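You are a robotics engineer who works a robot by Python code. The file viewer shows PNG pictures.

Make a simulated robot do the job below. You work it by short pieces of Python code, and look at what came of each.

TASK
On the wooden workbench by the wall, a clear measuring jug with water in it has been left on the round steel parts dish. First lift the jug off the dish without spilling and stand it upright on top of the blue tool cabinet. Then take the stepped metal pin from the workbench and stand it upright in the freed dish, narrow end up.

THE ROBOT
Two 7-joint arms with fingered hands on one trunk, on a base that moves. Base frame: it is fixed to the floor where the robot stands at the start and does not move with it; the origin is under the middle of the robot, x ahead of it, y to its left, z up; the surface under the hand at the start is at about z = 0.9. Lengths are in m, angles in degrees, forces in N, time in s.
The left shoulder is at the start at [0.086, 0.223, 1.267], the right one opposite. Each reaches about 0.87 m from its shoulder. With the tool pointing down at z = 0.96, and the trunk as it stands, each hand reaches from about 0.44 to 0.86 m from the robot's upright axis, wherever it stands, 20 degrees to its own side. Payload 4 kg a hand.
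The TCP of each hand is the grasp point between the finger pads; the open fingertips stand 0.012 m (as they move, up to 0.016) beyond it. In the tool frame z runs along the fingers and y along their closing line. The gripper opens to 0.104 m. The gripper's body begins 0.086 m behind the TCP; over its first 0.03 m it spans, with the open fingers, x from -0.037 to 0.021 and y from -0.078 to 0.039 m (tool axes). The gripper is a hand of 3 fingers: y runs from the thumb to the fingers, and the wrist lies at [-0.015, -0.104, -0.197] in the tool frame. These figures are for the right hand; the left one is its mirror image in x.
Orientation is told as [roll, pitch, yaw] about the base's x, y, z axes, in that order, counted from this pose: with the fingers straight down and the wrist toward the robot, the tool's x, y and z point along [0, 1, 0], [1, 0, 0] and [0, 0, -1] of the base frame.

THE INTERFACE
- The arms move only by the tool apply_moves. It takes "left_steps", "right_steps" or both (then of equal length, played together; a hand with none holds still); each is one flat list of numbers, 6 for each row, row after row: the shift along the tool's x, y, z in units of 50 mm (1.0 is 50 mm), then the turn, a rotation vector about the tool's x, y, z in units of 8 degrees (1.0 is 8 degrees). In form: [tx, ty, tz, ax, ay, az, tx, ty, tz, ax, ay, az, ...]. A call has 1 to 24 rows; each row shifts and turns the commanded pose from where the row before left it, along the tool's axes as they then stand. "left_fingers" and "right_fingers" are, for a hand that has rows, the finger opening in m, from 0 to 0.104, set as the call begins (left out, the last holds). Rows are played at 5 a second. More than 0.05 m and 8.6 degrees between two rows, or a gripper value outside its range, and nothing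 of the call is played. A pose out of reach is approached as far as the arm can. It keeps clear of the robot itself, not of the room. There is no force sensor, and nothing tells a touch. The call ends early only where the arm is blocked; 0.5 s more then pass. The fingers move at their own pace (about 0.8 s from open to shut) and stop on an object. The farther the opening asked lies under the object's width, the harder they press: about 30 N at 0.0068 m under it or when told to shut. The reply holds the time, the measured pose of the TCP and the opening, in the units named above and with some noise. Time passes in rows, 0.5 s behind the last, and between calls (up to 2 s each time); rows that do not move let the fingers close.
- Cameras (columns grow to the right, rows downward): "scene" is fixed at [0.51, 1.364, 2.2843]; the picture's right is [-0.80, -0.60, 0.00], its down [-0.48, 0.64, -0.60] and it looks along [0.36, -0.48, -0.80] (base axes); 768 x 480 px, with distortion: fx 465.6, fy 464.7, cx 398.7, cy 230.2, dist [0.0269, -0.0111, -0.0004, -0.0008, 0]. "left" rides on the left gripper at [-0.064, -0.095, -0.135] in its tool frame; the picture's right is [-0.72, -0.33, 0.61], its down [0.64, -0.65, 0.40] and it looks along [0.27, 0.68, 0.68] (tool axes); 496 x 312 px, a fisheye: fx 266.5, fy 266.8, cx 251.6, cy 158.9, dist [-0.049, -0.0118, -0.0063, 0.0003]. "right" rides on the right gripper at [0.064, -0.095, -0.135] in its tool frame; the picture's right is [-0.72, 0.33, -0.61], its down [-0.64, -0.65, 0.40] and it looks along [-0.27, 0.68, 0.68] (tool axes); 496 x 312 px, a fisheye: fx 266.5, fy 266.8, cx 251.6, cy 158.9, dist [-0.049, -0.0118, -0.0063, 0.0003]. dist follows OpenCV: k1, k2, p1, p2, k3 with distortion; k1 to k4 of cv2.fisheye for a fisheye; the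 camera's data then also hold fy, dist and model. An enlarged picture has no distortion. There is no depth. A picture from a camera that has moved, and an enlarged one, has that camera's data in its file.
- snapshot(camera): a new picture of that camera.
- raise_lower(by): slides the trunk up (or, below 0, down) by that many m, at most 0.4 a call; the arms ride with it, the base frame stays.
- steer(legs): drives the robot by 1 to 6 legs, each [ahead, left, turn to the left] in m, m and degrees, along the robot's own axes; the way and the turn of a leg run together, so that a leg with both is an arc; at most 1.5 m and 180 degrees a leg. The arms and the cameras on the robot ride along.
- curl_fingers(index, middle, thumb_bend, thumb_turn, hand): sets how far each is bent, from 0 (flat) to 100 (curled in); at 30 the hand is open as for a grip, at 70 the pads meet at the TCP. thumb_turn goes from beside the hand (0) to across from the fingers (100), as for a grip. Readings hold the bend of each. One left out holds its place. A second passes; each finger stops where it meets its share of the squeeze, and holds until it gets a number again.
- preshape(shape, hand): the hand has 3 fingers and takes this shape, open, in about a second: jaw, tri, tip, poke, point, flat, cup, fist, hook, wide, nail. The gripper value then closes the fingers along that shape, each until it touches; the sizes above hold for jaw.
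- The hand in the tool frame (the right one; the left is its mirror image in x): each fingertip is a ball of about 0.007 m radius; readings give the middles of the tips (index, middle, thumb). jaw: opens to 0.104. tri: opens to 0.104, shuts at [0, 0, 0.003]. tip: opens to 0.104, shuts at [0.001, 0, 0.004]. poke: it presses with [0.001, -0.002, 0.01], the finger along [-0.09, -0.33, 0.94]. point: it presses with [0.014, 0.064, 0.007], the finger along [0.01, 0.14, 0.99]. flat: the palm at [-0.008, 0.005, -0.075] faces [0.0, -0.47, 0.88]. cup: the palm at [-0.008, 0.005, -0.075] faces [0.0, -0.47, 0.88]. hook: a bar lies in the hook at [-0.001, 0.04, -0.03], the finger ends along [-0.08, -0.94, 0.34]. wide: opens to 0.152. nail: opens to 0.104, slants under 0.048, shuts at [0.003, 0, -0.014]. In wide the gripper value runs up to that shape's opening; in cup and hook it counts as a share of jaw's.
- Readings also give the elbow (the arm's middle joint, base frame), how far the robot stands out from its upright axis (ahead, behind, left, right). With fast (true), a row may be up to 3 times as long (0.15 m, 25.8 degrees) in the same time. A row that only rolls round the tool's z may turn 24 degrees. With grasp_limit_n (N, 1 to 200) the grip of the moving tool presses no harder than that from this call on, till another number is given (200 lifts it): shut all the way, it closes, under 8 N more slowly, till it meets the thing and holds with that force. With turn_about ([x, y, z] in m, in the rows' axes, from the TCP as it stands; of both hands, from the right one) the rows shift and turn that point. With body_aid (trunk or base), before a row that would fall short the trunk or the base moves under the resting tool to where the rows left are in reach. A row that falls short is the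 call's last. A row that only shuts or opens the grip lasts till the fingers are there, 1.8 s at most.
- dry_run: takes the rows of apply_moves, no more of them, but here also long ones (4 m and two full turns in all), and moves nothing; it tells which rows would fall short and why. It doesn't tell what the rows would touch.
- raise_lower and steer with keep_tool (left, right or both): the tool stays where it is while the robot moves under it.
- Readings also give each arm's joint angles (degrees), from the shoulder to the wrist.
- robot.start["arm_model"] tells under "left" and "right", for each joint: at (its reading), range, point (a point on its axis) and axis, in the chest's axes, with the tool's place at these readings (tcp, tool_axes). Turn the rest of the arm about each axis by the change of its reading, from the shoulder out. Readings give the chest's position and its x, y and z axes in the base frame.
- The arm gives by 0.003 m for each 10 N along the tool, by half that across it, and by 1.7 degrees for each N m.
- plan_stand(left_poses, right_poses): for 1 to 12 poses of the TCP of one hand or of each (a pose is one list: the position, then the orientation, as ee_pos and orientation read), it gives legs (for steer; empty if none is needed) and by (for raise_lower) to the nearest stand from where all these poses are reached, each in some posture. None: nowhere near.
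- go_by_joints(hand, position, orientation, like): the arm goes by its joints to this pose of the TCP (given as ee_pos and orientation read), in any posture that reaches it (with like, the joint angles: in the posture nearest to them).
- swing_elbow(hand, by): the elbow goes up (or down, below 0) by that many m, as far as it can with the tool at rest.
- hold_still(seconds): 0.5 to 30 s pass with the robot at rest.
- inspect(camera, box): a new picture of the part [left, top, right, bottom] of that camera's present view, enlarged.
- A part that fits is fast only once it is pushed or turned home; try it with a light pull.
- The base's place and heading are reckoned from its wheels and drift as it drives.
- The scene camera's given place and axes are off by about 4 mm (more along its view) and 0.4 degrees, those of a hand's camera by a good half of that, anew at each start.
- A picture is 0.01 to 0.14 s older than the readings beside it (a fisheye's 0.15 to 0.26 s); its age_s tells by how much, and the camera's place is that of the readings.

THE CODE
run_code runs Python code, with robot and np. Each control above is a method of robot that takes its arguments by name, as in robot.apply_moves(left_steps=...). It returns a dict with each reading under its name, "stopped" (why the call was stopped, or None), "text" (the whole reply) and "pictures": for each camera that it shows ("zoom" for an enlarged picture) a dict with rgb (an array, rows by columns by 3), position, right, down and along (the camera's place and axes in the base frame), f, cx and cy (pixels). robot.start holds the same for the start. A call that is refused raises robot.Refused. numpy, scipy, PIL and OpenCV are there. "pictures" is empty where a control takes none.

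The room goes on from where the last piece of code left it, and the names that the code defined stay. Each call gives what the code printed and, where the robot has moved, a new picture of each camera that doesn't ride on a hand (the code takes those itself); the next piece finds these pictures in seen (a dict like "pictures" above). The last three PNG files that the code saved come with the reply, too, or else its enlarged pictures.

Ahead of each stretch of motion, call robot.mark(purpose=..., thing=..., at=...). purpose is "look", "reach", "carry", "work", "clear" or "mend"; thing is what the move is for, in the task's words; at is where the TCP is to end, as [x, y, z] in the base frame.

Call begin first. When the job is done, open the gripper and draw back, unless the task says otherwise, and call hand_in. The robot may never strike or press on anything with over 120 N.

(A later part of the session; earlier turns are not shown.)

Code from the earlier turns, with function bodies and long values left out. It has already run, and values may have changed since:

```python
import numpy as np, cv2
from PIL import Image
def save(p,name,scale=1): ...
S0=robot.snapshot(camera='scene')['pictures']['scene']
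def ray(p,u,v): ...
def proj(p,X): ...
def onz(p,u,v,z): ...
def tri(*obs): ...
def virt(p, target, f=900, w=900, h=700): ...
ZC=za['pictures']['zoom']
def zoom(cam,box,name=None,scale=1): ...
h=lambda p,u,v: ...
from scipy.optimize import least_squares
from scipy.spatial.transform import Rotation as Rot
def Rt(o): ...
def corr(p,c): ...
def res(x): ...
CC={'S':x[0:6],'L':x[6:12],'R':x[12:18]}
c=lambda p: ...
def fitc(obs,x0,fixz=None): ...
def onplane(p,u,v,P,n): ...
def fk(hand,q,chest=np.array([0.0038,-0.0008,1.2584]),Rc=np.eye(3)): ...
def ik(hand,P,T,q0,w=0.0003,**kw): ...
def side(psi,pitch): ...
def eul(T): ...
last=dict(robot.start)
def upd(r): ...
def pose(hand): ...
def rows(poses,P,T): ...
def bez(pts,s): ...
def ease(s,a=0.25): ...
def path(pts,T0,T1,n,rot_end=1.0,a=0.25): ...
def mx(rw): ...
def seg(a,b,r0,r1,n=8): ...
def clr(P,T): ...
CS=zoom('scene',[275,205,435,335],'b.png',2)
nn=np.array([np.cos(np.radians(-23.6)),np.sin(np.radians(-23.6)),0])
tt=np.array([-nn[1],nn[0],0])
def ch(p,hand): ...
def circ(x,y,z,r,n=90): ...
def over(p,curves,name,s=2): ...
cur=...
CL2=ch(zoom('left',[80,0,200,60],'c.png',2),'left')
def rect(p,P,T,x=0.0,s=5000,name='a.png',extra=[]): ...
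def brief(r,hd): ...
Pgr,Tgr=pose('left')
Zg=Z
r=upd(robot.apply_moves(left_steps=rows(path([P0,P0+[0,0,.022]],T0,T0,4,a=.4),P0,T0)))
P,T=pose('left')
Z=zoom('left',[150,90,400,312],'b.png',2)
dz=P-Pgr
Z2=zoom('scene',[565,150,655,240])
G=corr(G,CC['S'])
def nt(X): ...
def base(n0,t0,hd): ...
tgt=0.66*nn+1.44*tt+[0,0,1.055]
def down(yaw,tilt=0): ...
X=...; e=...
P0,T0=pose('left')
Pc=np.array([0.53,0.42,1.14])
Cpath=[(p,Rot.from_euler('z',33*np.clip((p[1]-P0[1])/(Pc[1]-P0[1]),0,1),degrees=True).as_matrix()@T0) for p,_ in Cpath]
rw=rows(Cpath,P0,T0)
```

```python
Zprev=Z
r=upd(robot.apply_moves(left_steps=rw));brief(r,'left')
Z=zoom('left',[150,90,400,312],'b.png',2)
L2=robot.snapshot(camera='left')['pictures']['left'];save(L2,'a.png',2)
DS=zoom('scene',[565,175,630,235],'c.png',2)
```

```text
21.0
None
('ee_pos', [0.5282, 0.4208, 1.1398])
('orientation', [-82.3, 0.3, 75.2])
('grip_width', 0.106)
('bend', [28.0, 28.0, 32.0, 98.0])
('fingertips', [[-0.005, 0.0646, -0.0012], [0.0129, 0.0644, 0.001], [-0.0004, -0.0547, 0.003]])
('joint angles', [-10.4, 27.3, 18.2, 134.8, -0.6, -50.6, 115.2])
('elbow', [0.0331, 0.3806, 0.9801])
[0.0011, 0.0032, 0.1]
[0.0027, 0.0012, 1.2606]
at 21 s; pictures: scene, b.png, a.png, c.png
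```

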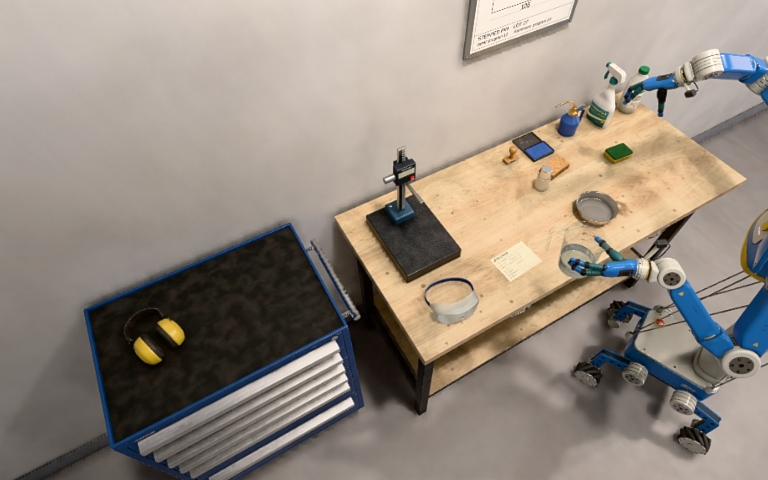

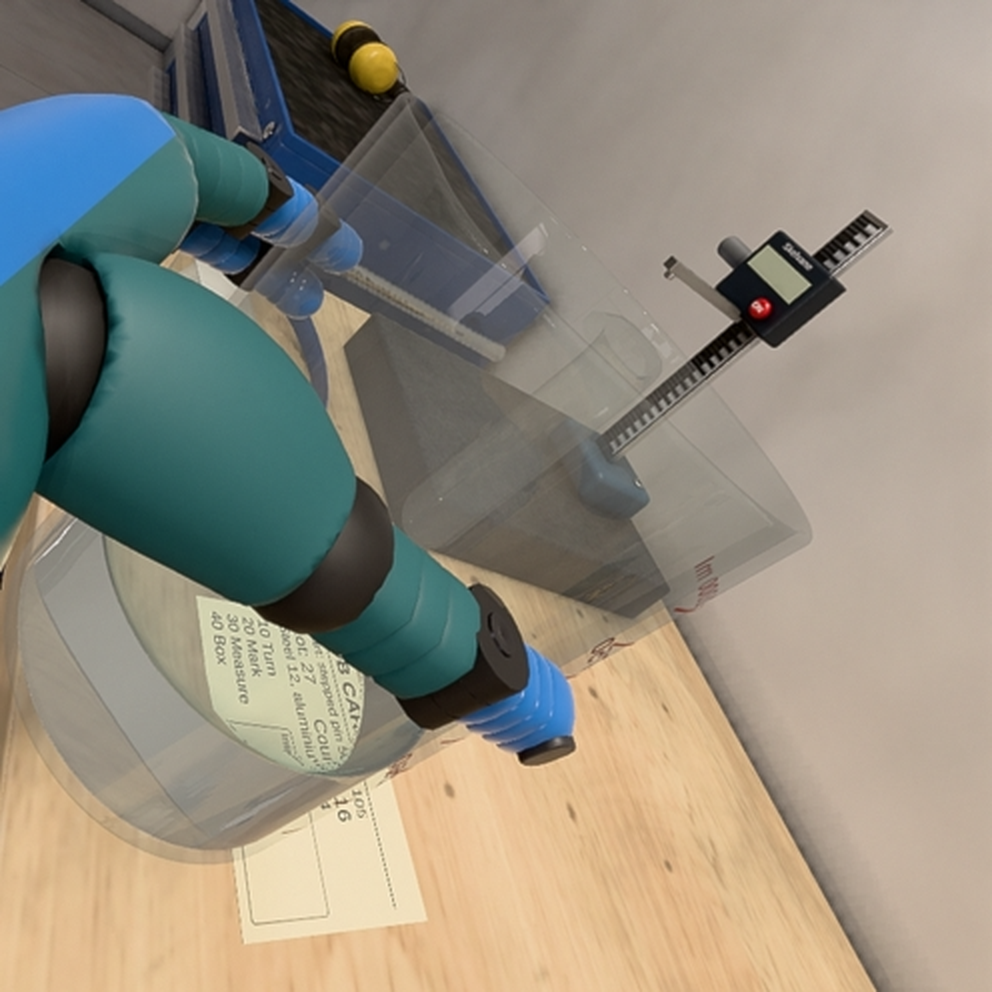

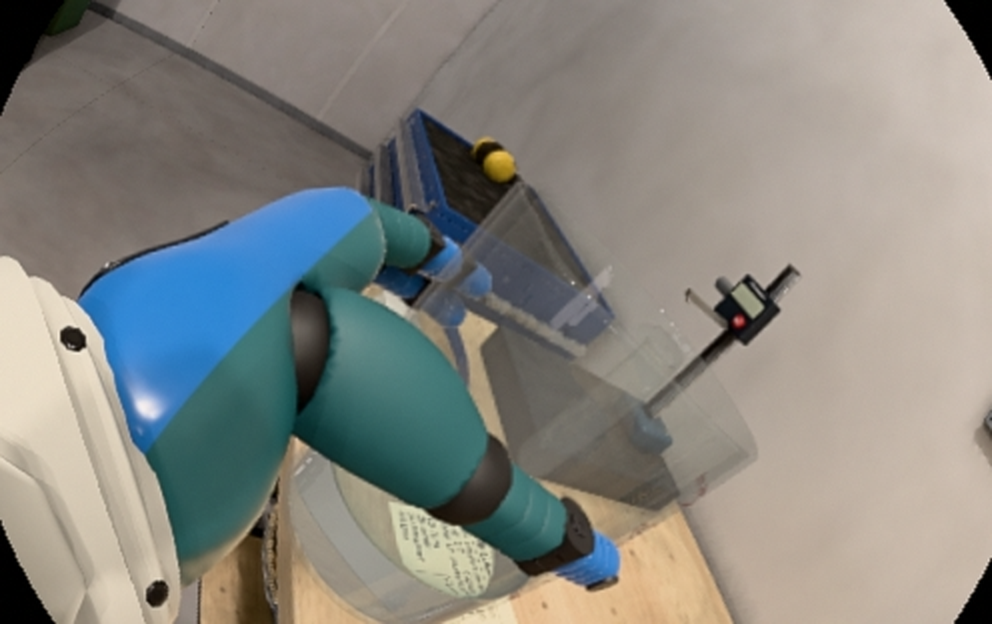

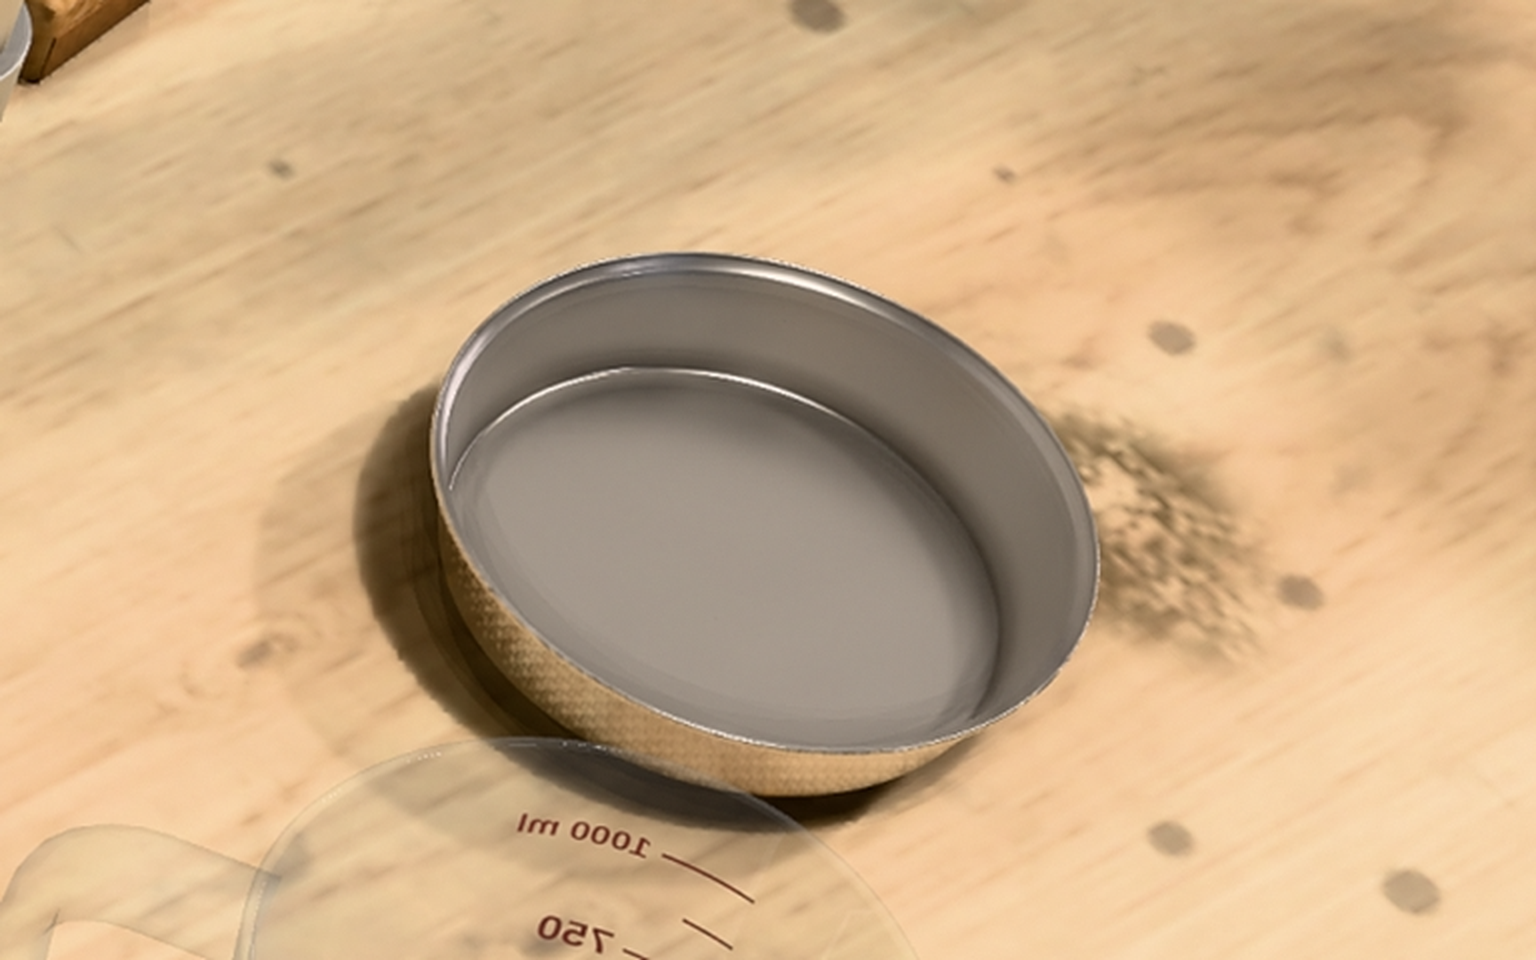

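```python
JS=corr(zoom('scene',[540,215,620,290],'a.png',2),CC['S'])
Image.fromarray(np.hstack([Zg['rgb'],Zprev['rgb'],Z['rgb']])).save('b.png')
```

```text
at 21 s; pictures: a.png, b.png
```

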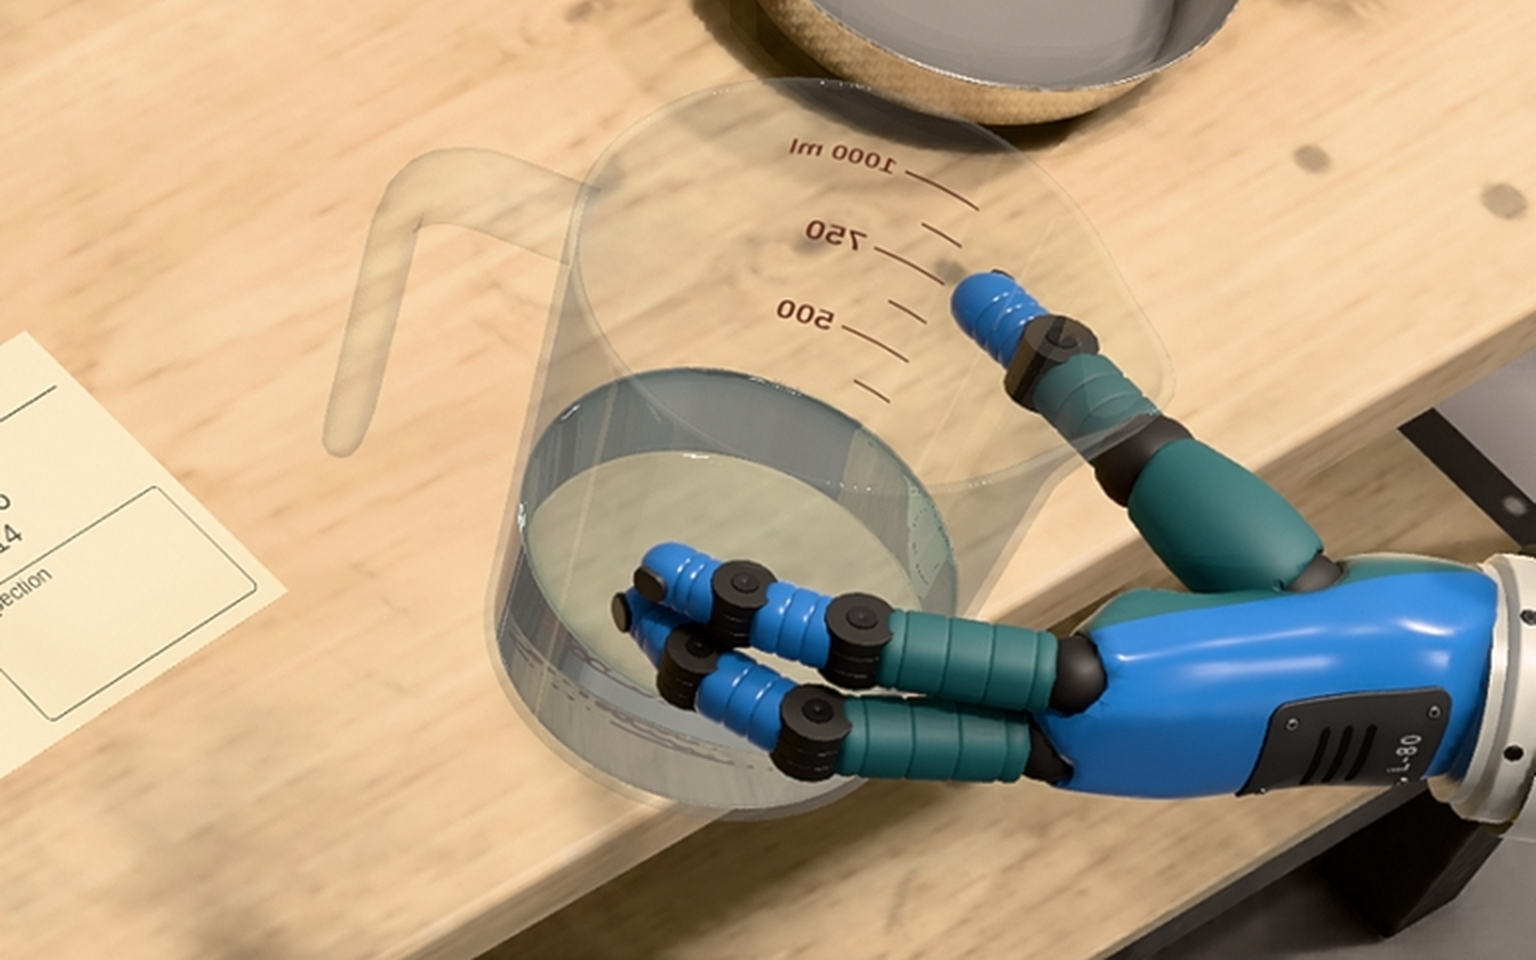

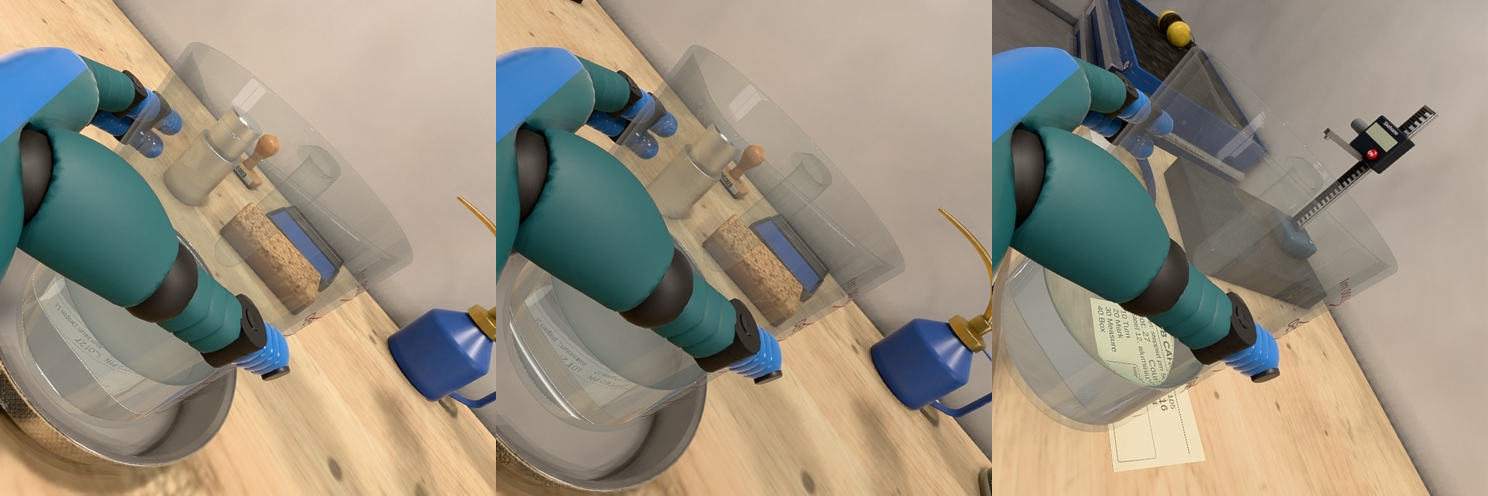

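```python
def jugmodel(x):
    Rm=Rot.from_rotvec([x[3],x[4],0]).as_matrix()@Rot.from_euler('z',x[5]).as_matrix();o=x[:3]
    f=lambda q:np.atleast_2d(q)@Rm.T+o
    return dict(rim=f(circ(0,0,.149,.0595,720)),bot=f(circ(0,0,.002,.0475,720)),tip=f([.094,0,.0355]),a1=f([.0555,.0113,.136]),a2=f([.0555,-.0113,.136]),ac=f([.0555,0,.136]),R=Rm)
def fitjug(obs,x0):
    def f(x):
        m=jugmodel(x);r=[]
        for k,p,u,v in obs:
            o,d=ray(p,(u-.5)/2,(v-.5)/2);e=m[k]-o;e=e-np.outer(e@d,d)
            if len(e)==1:r+=list(e[0])
            else:r.append(np.linalg.norm(e,axis=1).min())
        return np.array(r)*1000
    s=least_squares(f,x0,diff_step=1e-4,x_scale=[.01,.01,.01,.1,.1,.1],loss='soft_l1');return s.x,s.fun.round(1)
Zc=ch(Z,'left')
obs=[('rim',JS,*q) for q in [(810,77),(680,102),(595,180),(572,265),(620,375),(740,452),(900,491),(940,105),(1030,165)]]+[('bot',JS,*q) for q in [(486,640),(520,725),(620,795),(740,822),(830,808)]]+[('tip',JS,342,442),('a1',JS,570,265),('a2',JS,600,188)]
obs+=[('rim',Zc,*q) for q in [(405,93),(813,535),(620,285),(750,430)]]+[('bot',Zc,*q) for q in [(220,864),(100,815),(25,700)]]+[('ac',Zc,622,345)]
P,T=pose('left')
xj,e=fitjug(obs,np.array([P[0]+.01,P[1],P[2]-.095,0.01,0.05,np.radians(9)]));print(xj[:3],np.degrees(xj[3:]),e)
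print('tilt in tool axes',T.T@np.degrees(np.r_[xj[3:5],0]),'bottom rel',xj[:3]-P)
m=jugmodel(xj);over(JS,[m['rim'][::8],m['bot'][::8],m['tip']],'a.png');over(Zc,[m['rim'][::8],m['bot'][::8],m['tip']],'b.png')
```

```text
[0.5345 0.4256 1.0438] [1.1646 4.6883 7.2042] [ 0.6  0.7  2.1  0.4  1.   0.7  0.1  0.8  0.8  1.2  0.9  0.8  0.4  1.3  1.  -0.6  0.6 -0.  -0.2  0.2 -1.   1.2 -1.1  0.6  0.6  1.7  0.8  0.8  1.
  0.9 -0.3  0.4 -1.1]
tilt in tool axes [-0.0155  4.8302 -0.0744] bottom rel [ 0.0063  0.0048 -0.096 ]
at 21 s; pictures: a.png, b.png
```

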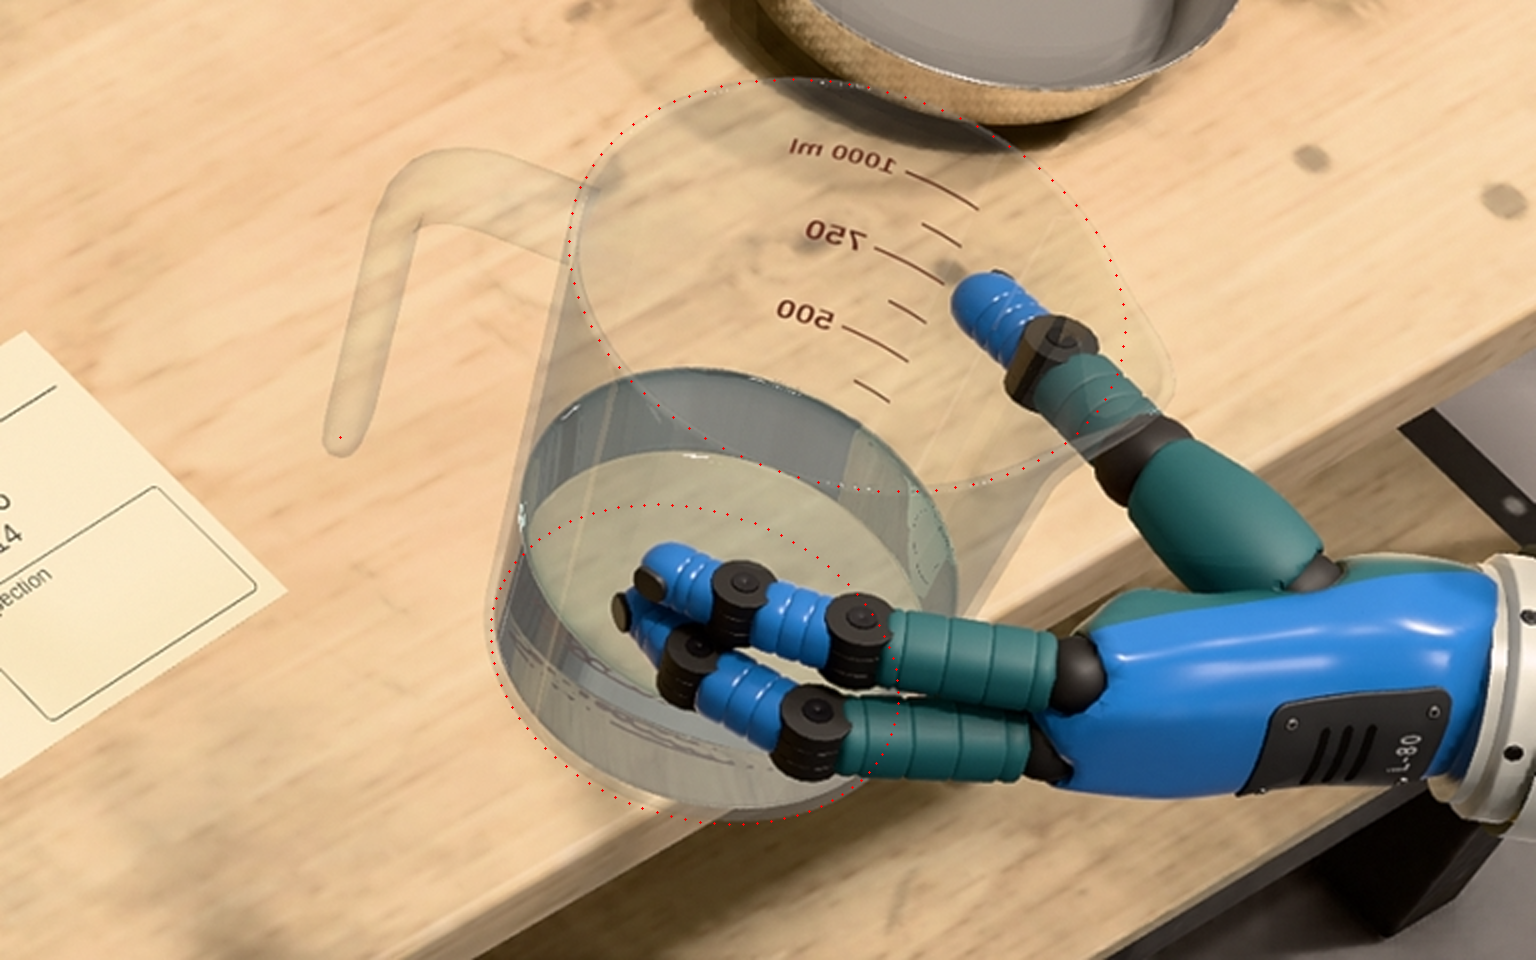

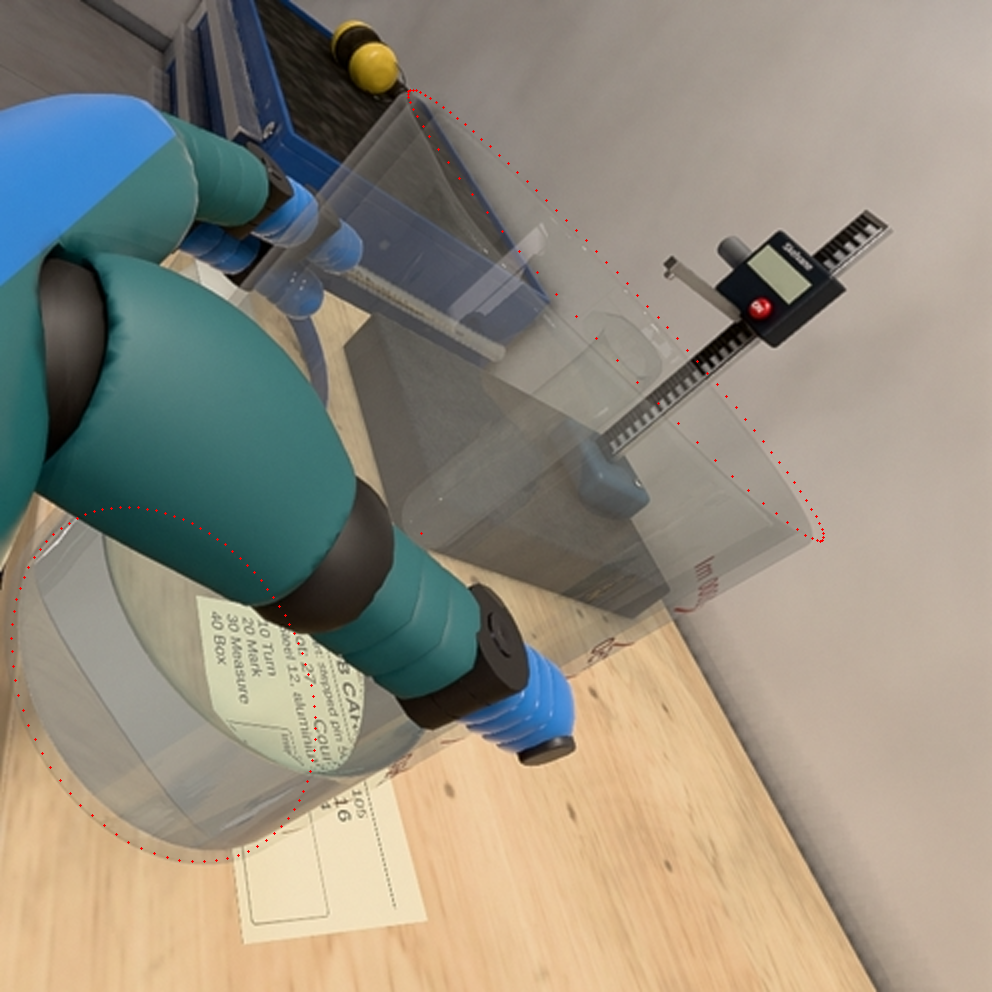

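```python
a=np.radians(78.3)
r=upd(robot.steer(legs=[[float(.783*np.cos(a)),float(.783*np.sin(a)),-23.6]]));print(r['text'])
Z=zoom('left',[150,90,400,312],'b.png',2)
L3=robot.snapshot(camera='left')['pictures']['left'];save(L3,'a.png',2)
```

```text
time_s: 25.0
left_ee_pos: [0.9582, 0.892, 1.1371]
left_orientation: [-82.3, 0.4, 51.9]
left_grip_width: 0.1043
left_shape: wide
left_bend: [28.0, 28.0, 34.0, 98.0]
left_fingertips: [[-0.005, 0.0646, -0.0012], [0.0129, 0.0644, 0.001], [0.0007, -0.0549, 0.0029]]
left_joint angles: [-10.2, 27.3, 18.0, 135.0, -0.9, -50.9, 115.2]
left_elbow: [0.4902, 1.0456, 0.9813]
right_ee_pos: [0.8065, 0.3292, 1.2422]
right_orientation: [-0.3, 0.1, -23.2]
right_grip_width: 0.1035
right_shape: jaw
right_bend: [30.0, 30.0, 30.0, 97.0]
right_fingertips: [[0.0059, 0.0577, 0.0027], [-0.0109, 0.0588, 0.0041], [-0.0001, -0.0594, 0.0027]]
right_joint angles: [83.2, 62.4, -51.4, 102.7, -109.1, 89.3, -124.2]
right_elbow: [0.4398, 0.1928, 1.3289]
trunk travel left (down, up): [-0.676, 0.264]
robot x, y, heading: [0.3032, 0.7097, -23.1]
stands out: [0.689, 0.348, 0.512, 0.489]
chest position: [0.3105, 0.7173, 1.2594]
chest axes: [[0.9187, -0.395, -0.0037], [0.3949, 0.9187, -0.006], [0.0058, 0.004, 1.0]]
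at 25 s; pictures: scene, b.png, a.png
```

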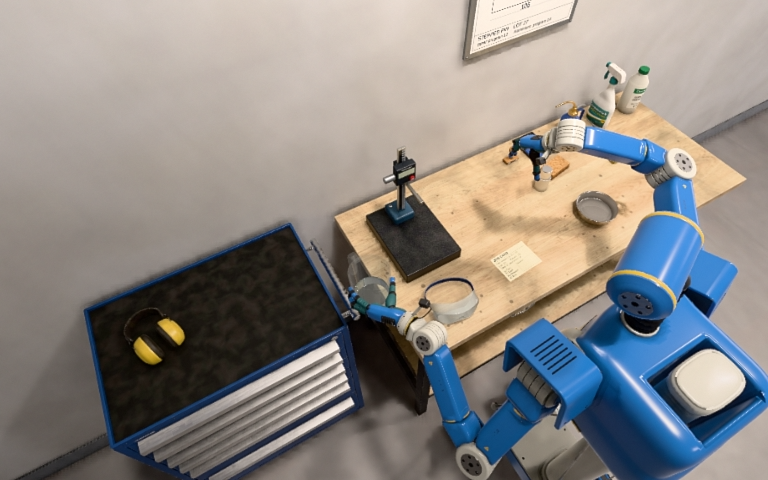

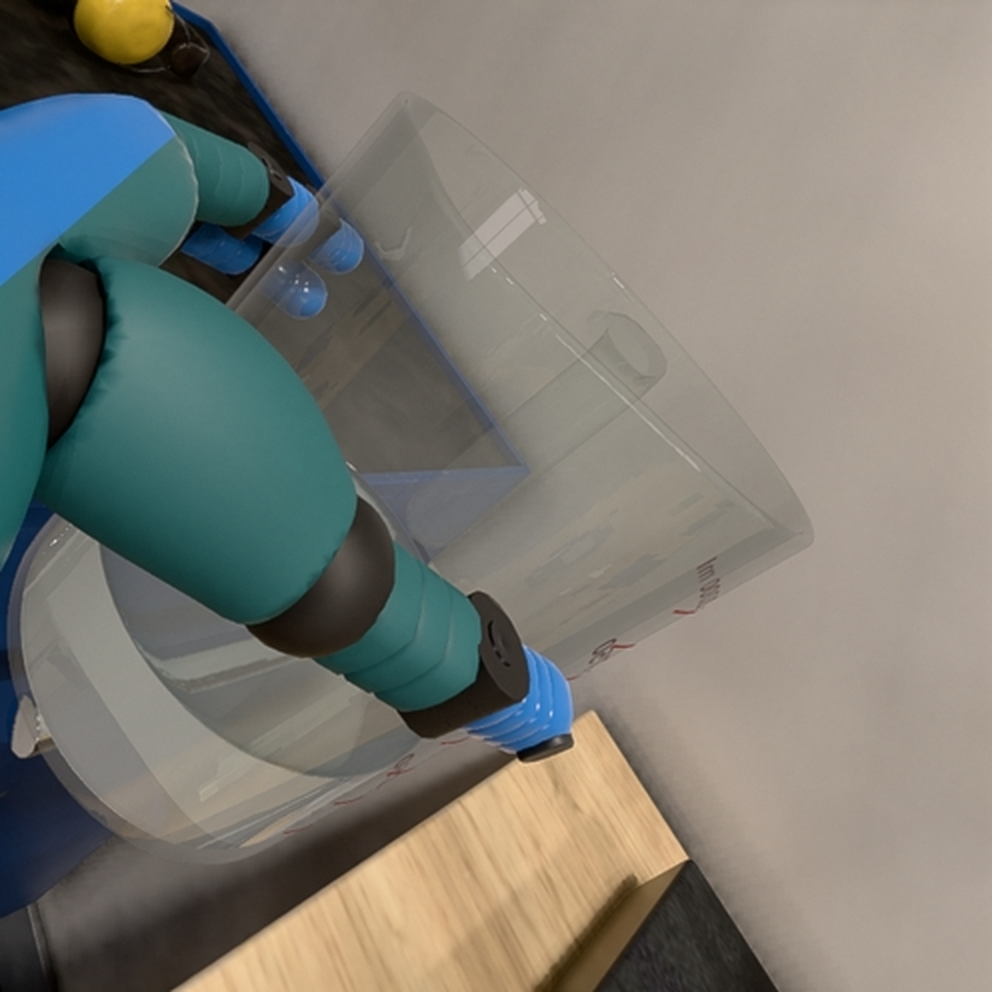

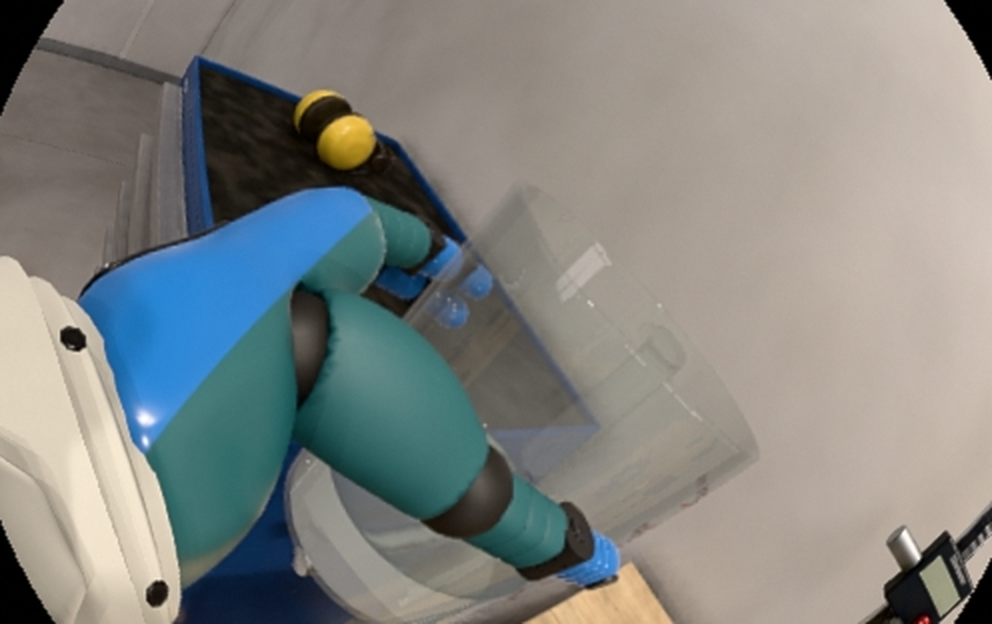

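```python
Zc=ch(Z,'left')
print('bench corner',onz(Zc,592/2,710/2,.9),onz(c(CS),617/2,87/2,.9))
print('cab BR',tri(h(Zc,529,469),h(c(CS),290,131)))
K1=ch(zoom('left',[85,20,125,60],'a.png',2),'left')
K2=corr(zoom('scene',[95,420,150,460],'b.png',2),CC['S'])
JS=corr(zoom('scene',[325,245,415,325],'c.png',2),CC['S'])
```

```text
bench corner [1.3556 0.6535 0.9   ] [1.3512 0.6455 0.9   ]
cab BR (array([1.4115, 0.8029, 0.9766]), [0.0041, 0.0041])
at 25 s; pictures: a.png, b.png, c.png
```

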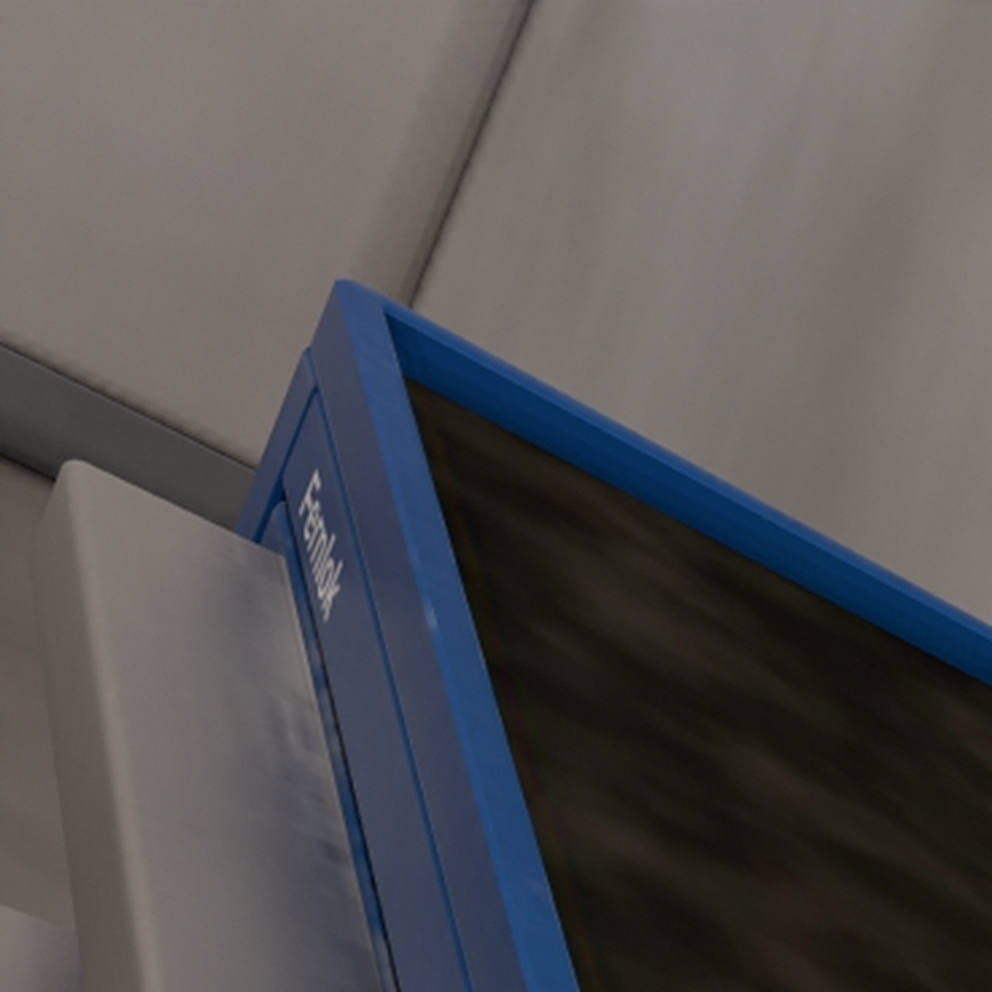

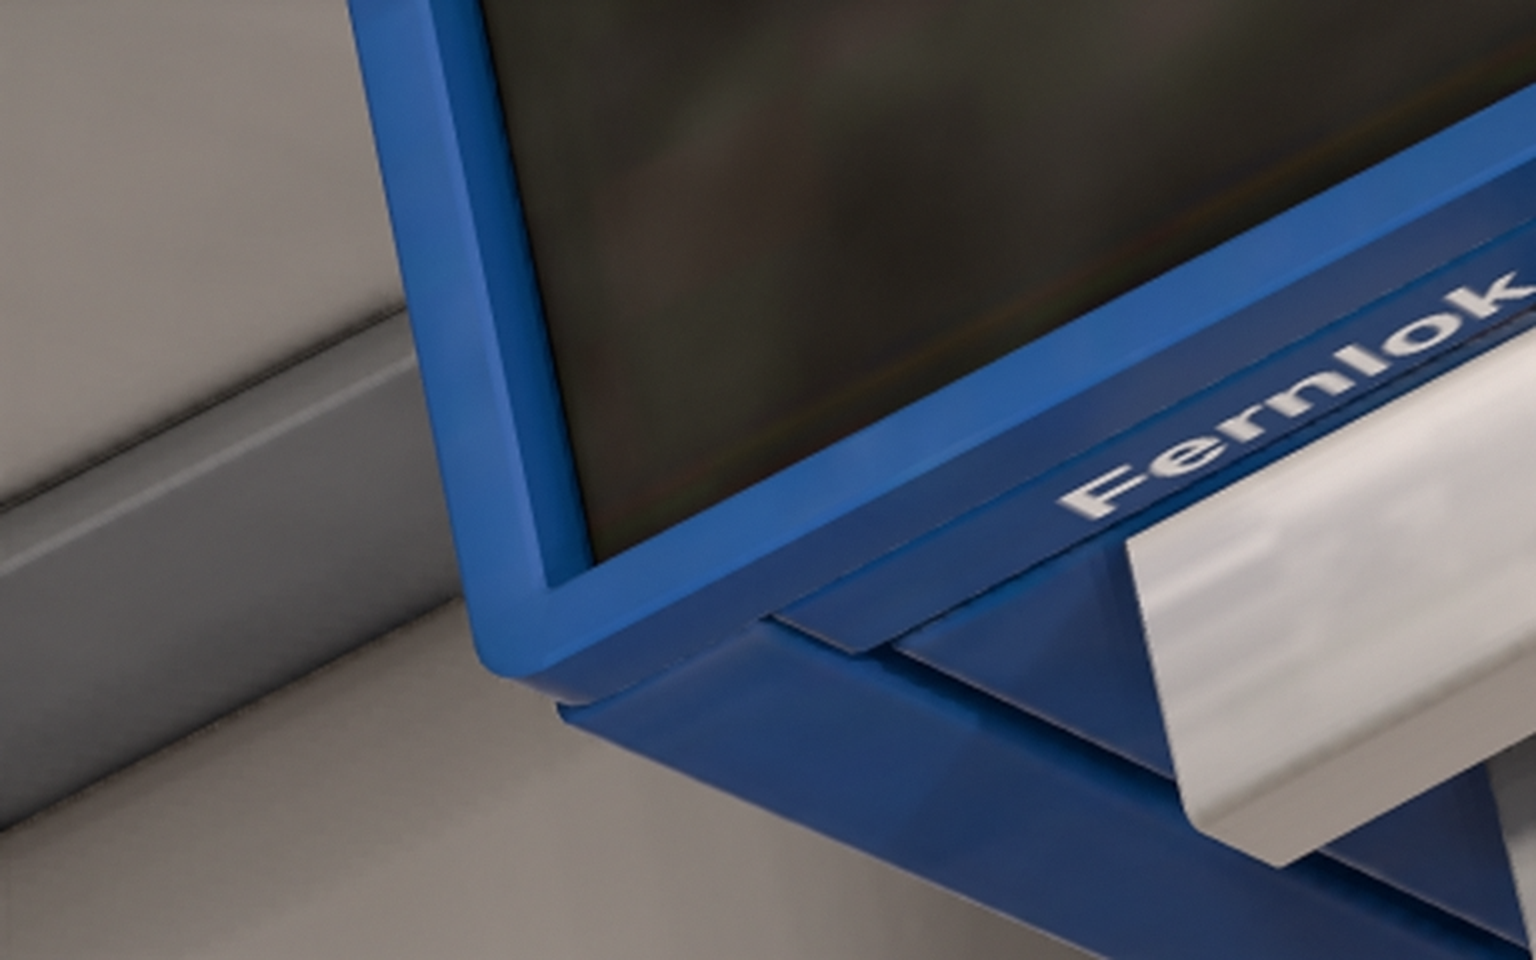

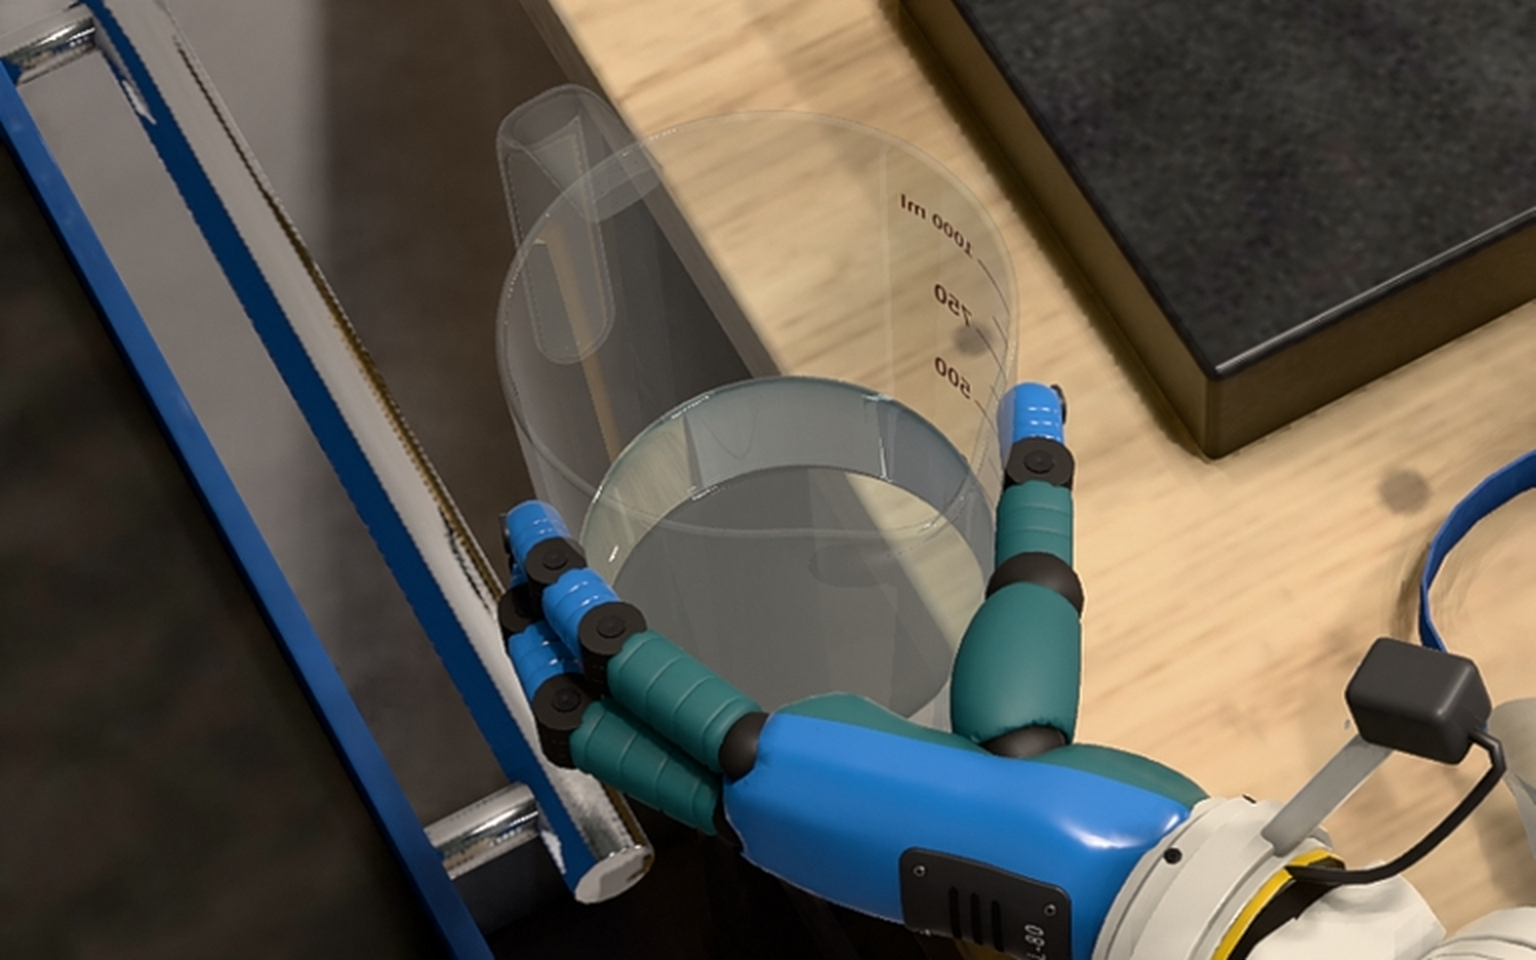

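```python
bpos=np.array([*last['robot x, y, heading'][:2],0])
def o2w(X,d): return Rot.from_euler('z',d[2]).apply(np.array(X)-bpos)+bpos+[d[0],d[1],0]
def w2o(X,d): return Rot.from_euler('z',-d[2]).apply(np.array(X)-bpos-[d[0],d[1],0])+bpos
def cw(p,d):
    q=corr(p,np.array([0,0,0,0,0,d[2]]));q['position']=o2w(p['position'],d);return q
P,T=pose('left')
pairs=[(h(Zc,592,710),h(c(CS),617,87)),(h(Zc,529,469),h(c(CS),290,131)),(h(K1,385,310),h(K2,549,587)),(h(K1,282,553),h(K2,1127,541)),(h(Zc,688,858),h(c(CS),847,78)),(h(Zc,212,22),h(c(ZC),288,377))]
def f(d):
    r=[]
    for (p,u,v),b in pairs:
        o1,d1=ray(cw(p,d),u,v);o2,d2=ray(*b);n=np.cross(d1,d2);r.append((o1-o2)@n/np.linalg.norm(n))
    for (u,v),i in [((1033,410),2),((535,527),0)]:
        o,dd=ray(*h(JS,u,v));e=o2w(P+T@np.array(last['left_fingertips'][i]),d)-o;r+=list(.5*(e-dd*(e@dd)))
    return np.array(r)*1000
s=least_squares(f,[0,0,0]);DR=s.x;print(DR,s.fun)
for (p,u,v),b in pairs: X,e=tri((cw(p,DR),u,v),b);print(X,nt(X),e)
Xi,_=tri((cw(K1,DR),192,155),h(K2,549,587))
for q in [(405,378),(700,535),(992,685)]: print('mat K1',onplane(*h(cw(K1,DR),*q),Xi,tt))
for q in [(597,565),(540,300),(482,5)]: print('mat K2',onplane(*h(K2,*q),Xi,tt))
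for q in [(549,587),(490,330),(425,5)]: print('top K2',onplane(*h(K2,*q),Xi,tt))
Xb=onz(*h(c(CS),286,143),0.974);print(Xb,onplane(*h(c(CS),285,163),Xb,nn))
```

```text
[-0.0014 -0.0208  0.0118] [ 0.8581  1.4285 -0.5193 -0.5801  2.3681 -1.2656 -2.2365 -2.8468  0.4816 -2.9312 -2.8405 -0.1976]
[1.3497 0.6474 0.903 ] [0.9776 1.1336 0.903 ] [0.0004, 0.0004]
[1.4154 0.7974 0.9726] [0.9778 1.2974 0.9726] [0.0007, 0.0007]
[1.2711 1.5888 0.9685] [0.5287 1.9648 0.9685] [0.0003, 0.0003]
[1.2469 1.5541 0.9274] [0.5204 1.9233 0.9274] [0.0003, 0.0003]
[1.2336 0.6011 0.9508] [0.8898 1.0447 0.9508] [0.0012, 0.0012]
[1.6856 1.4166 0.97  ] [0.9775 1.9729 0.97  ] [0.0006, 0.0006]
mat K1 [1.2775 1.5861 0.958 ]
mat K1 [1.3275 1.5642 0.958 ]
mat K1 [1.3836 1.5397 0.9592]
mat K2 [1.2761 1.5866 0.9555]
mat K2 [1.3049 1.5741 0.9566]
mat K2 [1.3381 1.5596 0.9564]
top K2 [1.2709 1.5889 0.9683]
top K2 [1.2982 1.577  0.9705]
top K2 [1.3343 1.5612 0.9708]
[1.4111 0.8036 0.974 ] [1.4125 0.8066 0.9602]
at 25 s; pictures: none, as the robot has not moved
```

```python
P0,T0=pose('left')
# jug pose in tool frame from the earlier fit
Pfit=np.array([0.5282,0.4208,1.1398]);Tfit=Rt([-82.3,0.3,75.2])
jb_t=Tfit.T@(xj[:3]-Pfit); jax_t=Tfit.T@jugmodel(xj)['R'][:,2]
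ax=T0@jax_t; lev=Rot.from_rotvec(np.cross(ax,[0,0,1.])).as_matrix()
Tp=Rot.from_euler('z',10,degrees=True).as_matrix()@lev@T0
tw=0.66*nn+1.44*tt+[0,0,.959];to=w2o(tw,DR)
Pp=to-Tp@jb_t;print(Pp,eul(Tp),Tp@jax_t)
Ph=Pp+[0,0,.015]
D=path([P0,P0*.4+Ph*.6+[0,0,.045],Ph+[0,0,.07],Ph],T0,Tp,16,rot_end=.85,a=.3)
for p,t in D: print(nt(o2w(p+t@jb_t,DR)))
rw=rows(D,P0,T0);print(mx(rw));d=robot.dry_run(left_steps=rw+rows([(Pp,Tp)],Ph,Tp));print(d['text'])
if 'every row is in reach' in d['text']:
    robot.mark(purpose='carry',thing='measuring jug',at=[float(v) for v in Pp])
    r=upd(robot.apply_moves(left_steps=rw));brief(r,'left')
    Z=zoom('left',[150,90,400,312],'b.png',2)
    u,v=proj(c(S0),tw+[0,0,.07])[0]
    JS=corr(zoom('scene',[int(u-50),int(v-40),int(u+50),int(v+40)],'c.png',2),CC['S'])
```

```text
[1.1725 1.0662 1.0542] [-87.1246   0.2276  61.8736] [ 0.0001 -0.      1.    ]
[0.5312 1.1965 1.0412]
[0.5376 1.2087 1.0416]
[0.548  1.2285 1.0421]
[0.562  1.2551 1.0425]
[0.5787 1.287  1.0425]
[0.5952 1.3184 1.0414]
[0.6101 1.3467 1.0392]
[0.6233 1.3717 1.0354]
[0.6348 1.3931 1.0299]
[0.6443 1.4108 1.0223]
[0.6517 1.4245 1.0125]
[0.6566 1.4336 1.0009]
[0.6589 1.4379 0.9902]
[0.6598 1.4396 0.9815]
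[0.66   1.44   0.9759]
[0.66  1.44  0.974]
(16, np.float64(0.035658923547154914), np.float64(1.1661379342218001))
every row is in reach
left fingertips at the last pose, as now bent (base frame): [[1.201, 1.122, 1.064], [1.201, 1.121, 1.047], [1.147, 1.014, 1.058]]
29.1
None
('ee_pos', [1.1703, 1.0636, 1.0749])
('orientation', [-87.0, 0.1, 62.1])
('grip_width', 0.1047)
('bend', [28.0, 28.0, 34.0, 98.0])
('fingertips', [[-0.0049, 0.0638, -0.0014], [0.0129, 0.0644, 0.001], [0.0007, -0.0549, 0.0029]])
('joint angles', [13.1, 37.4, 24.9, 74.6, 4.3, -16.7, 111.0])
('elbow', [0.6262, 1.0364, 1.0267])
[0.3028, 0.7092, -23.1]
[0.3083, 0.7123, 1.2592]
at 29 s; pictures: scene, b.png, c.png
```

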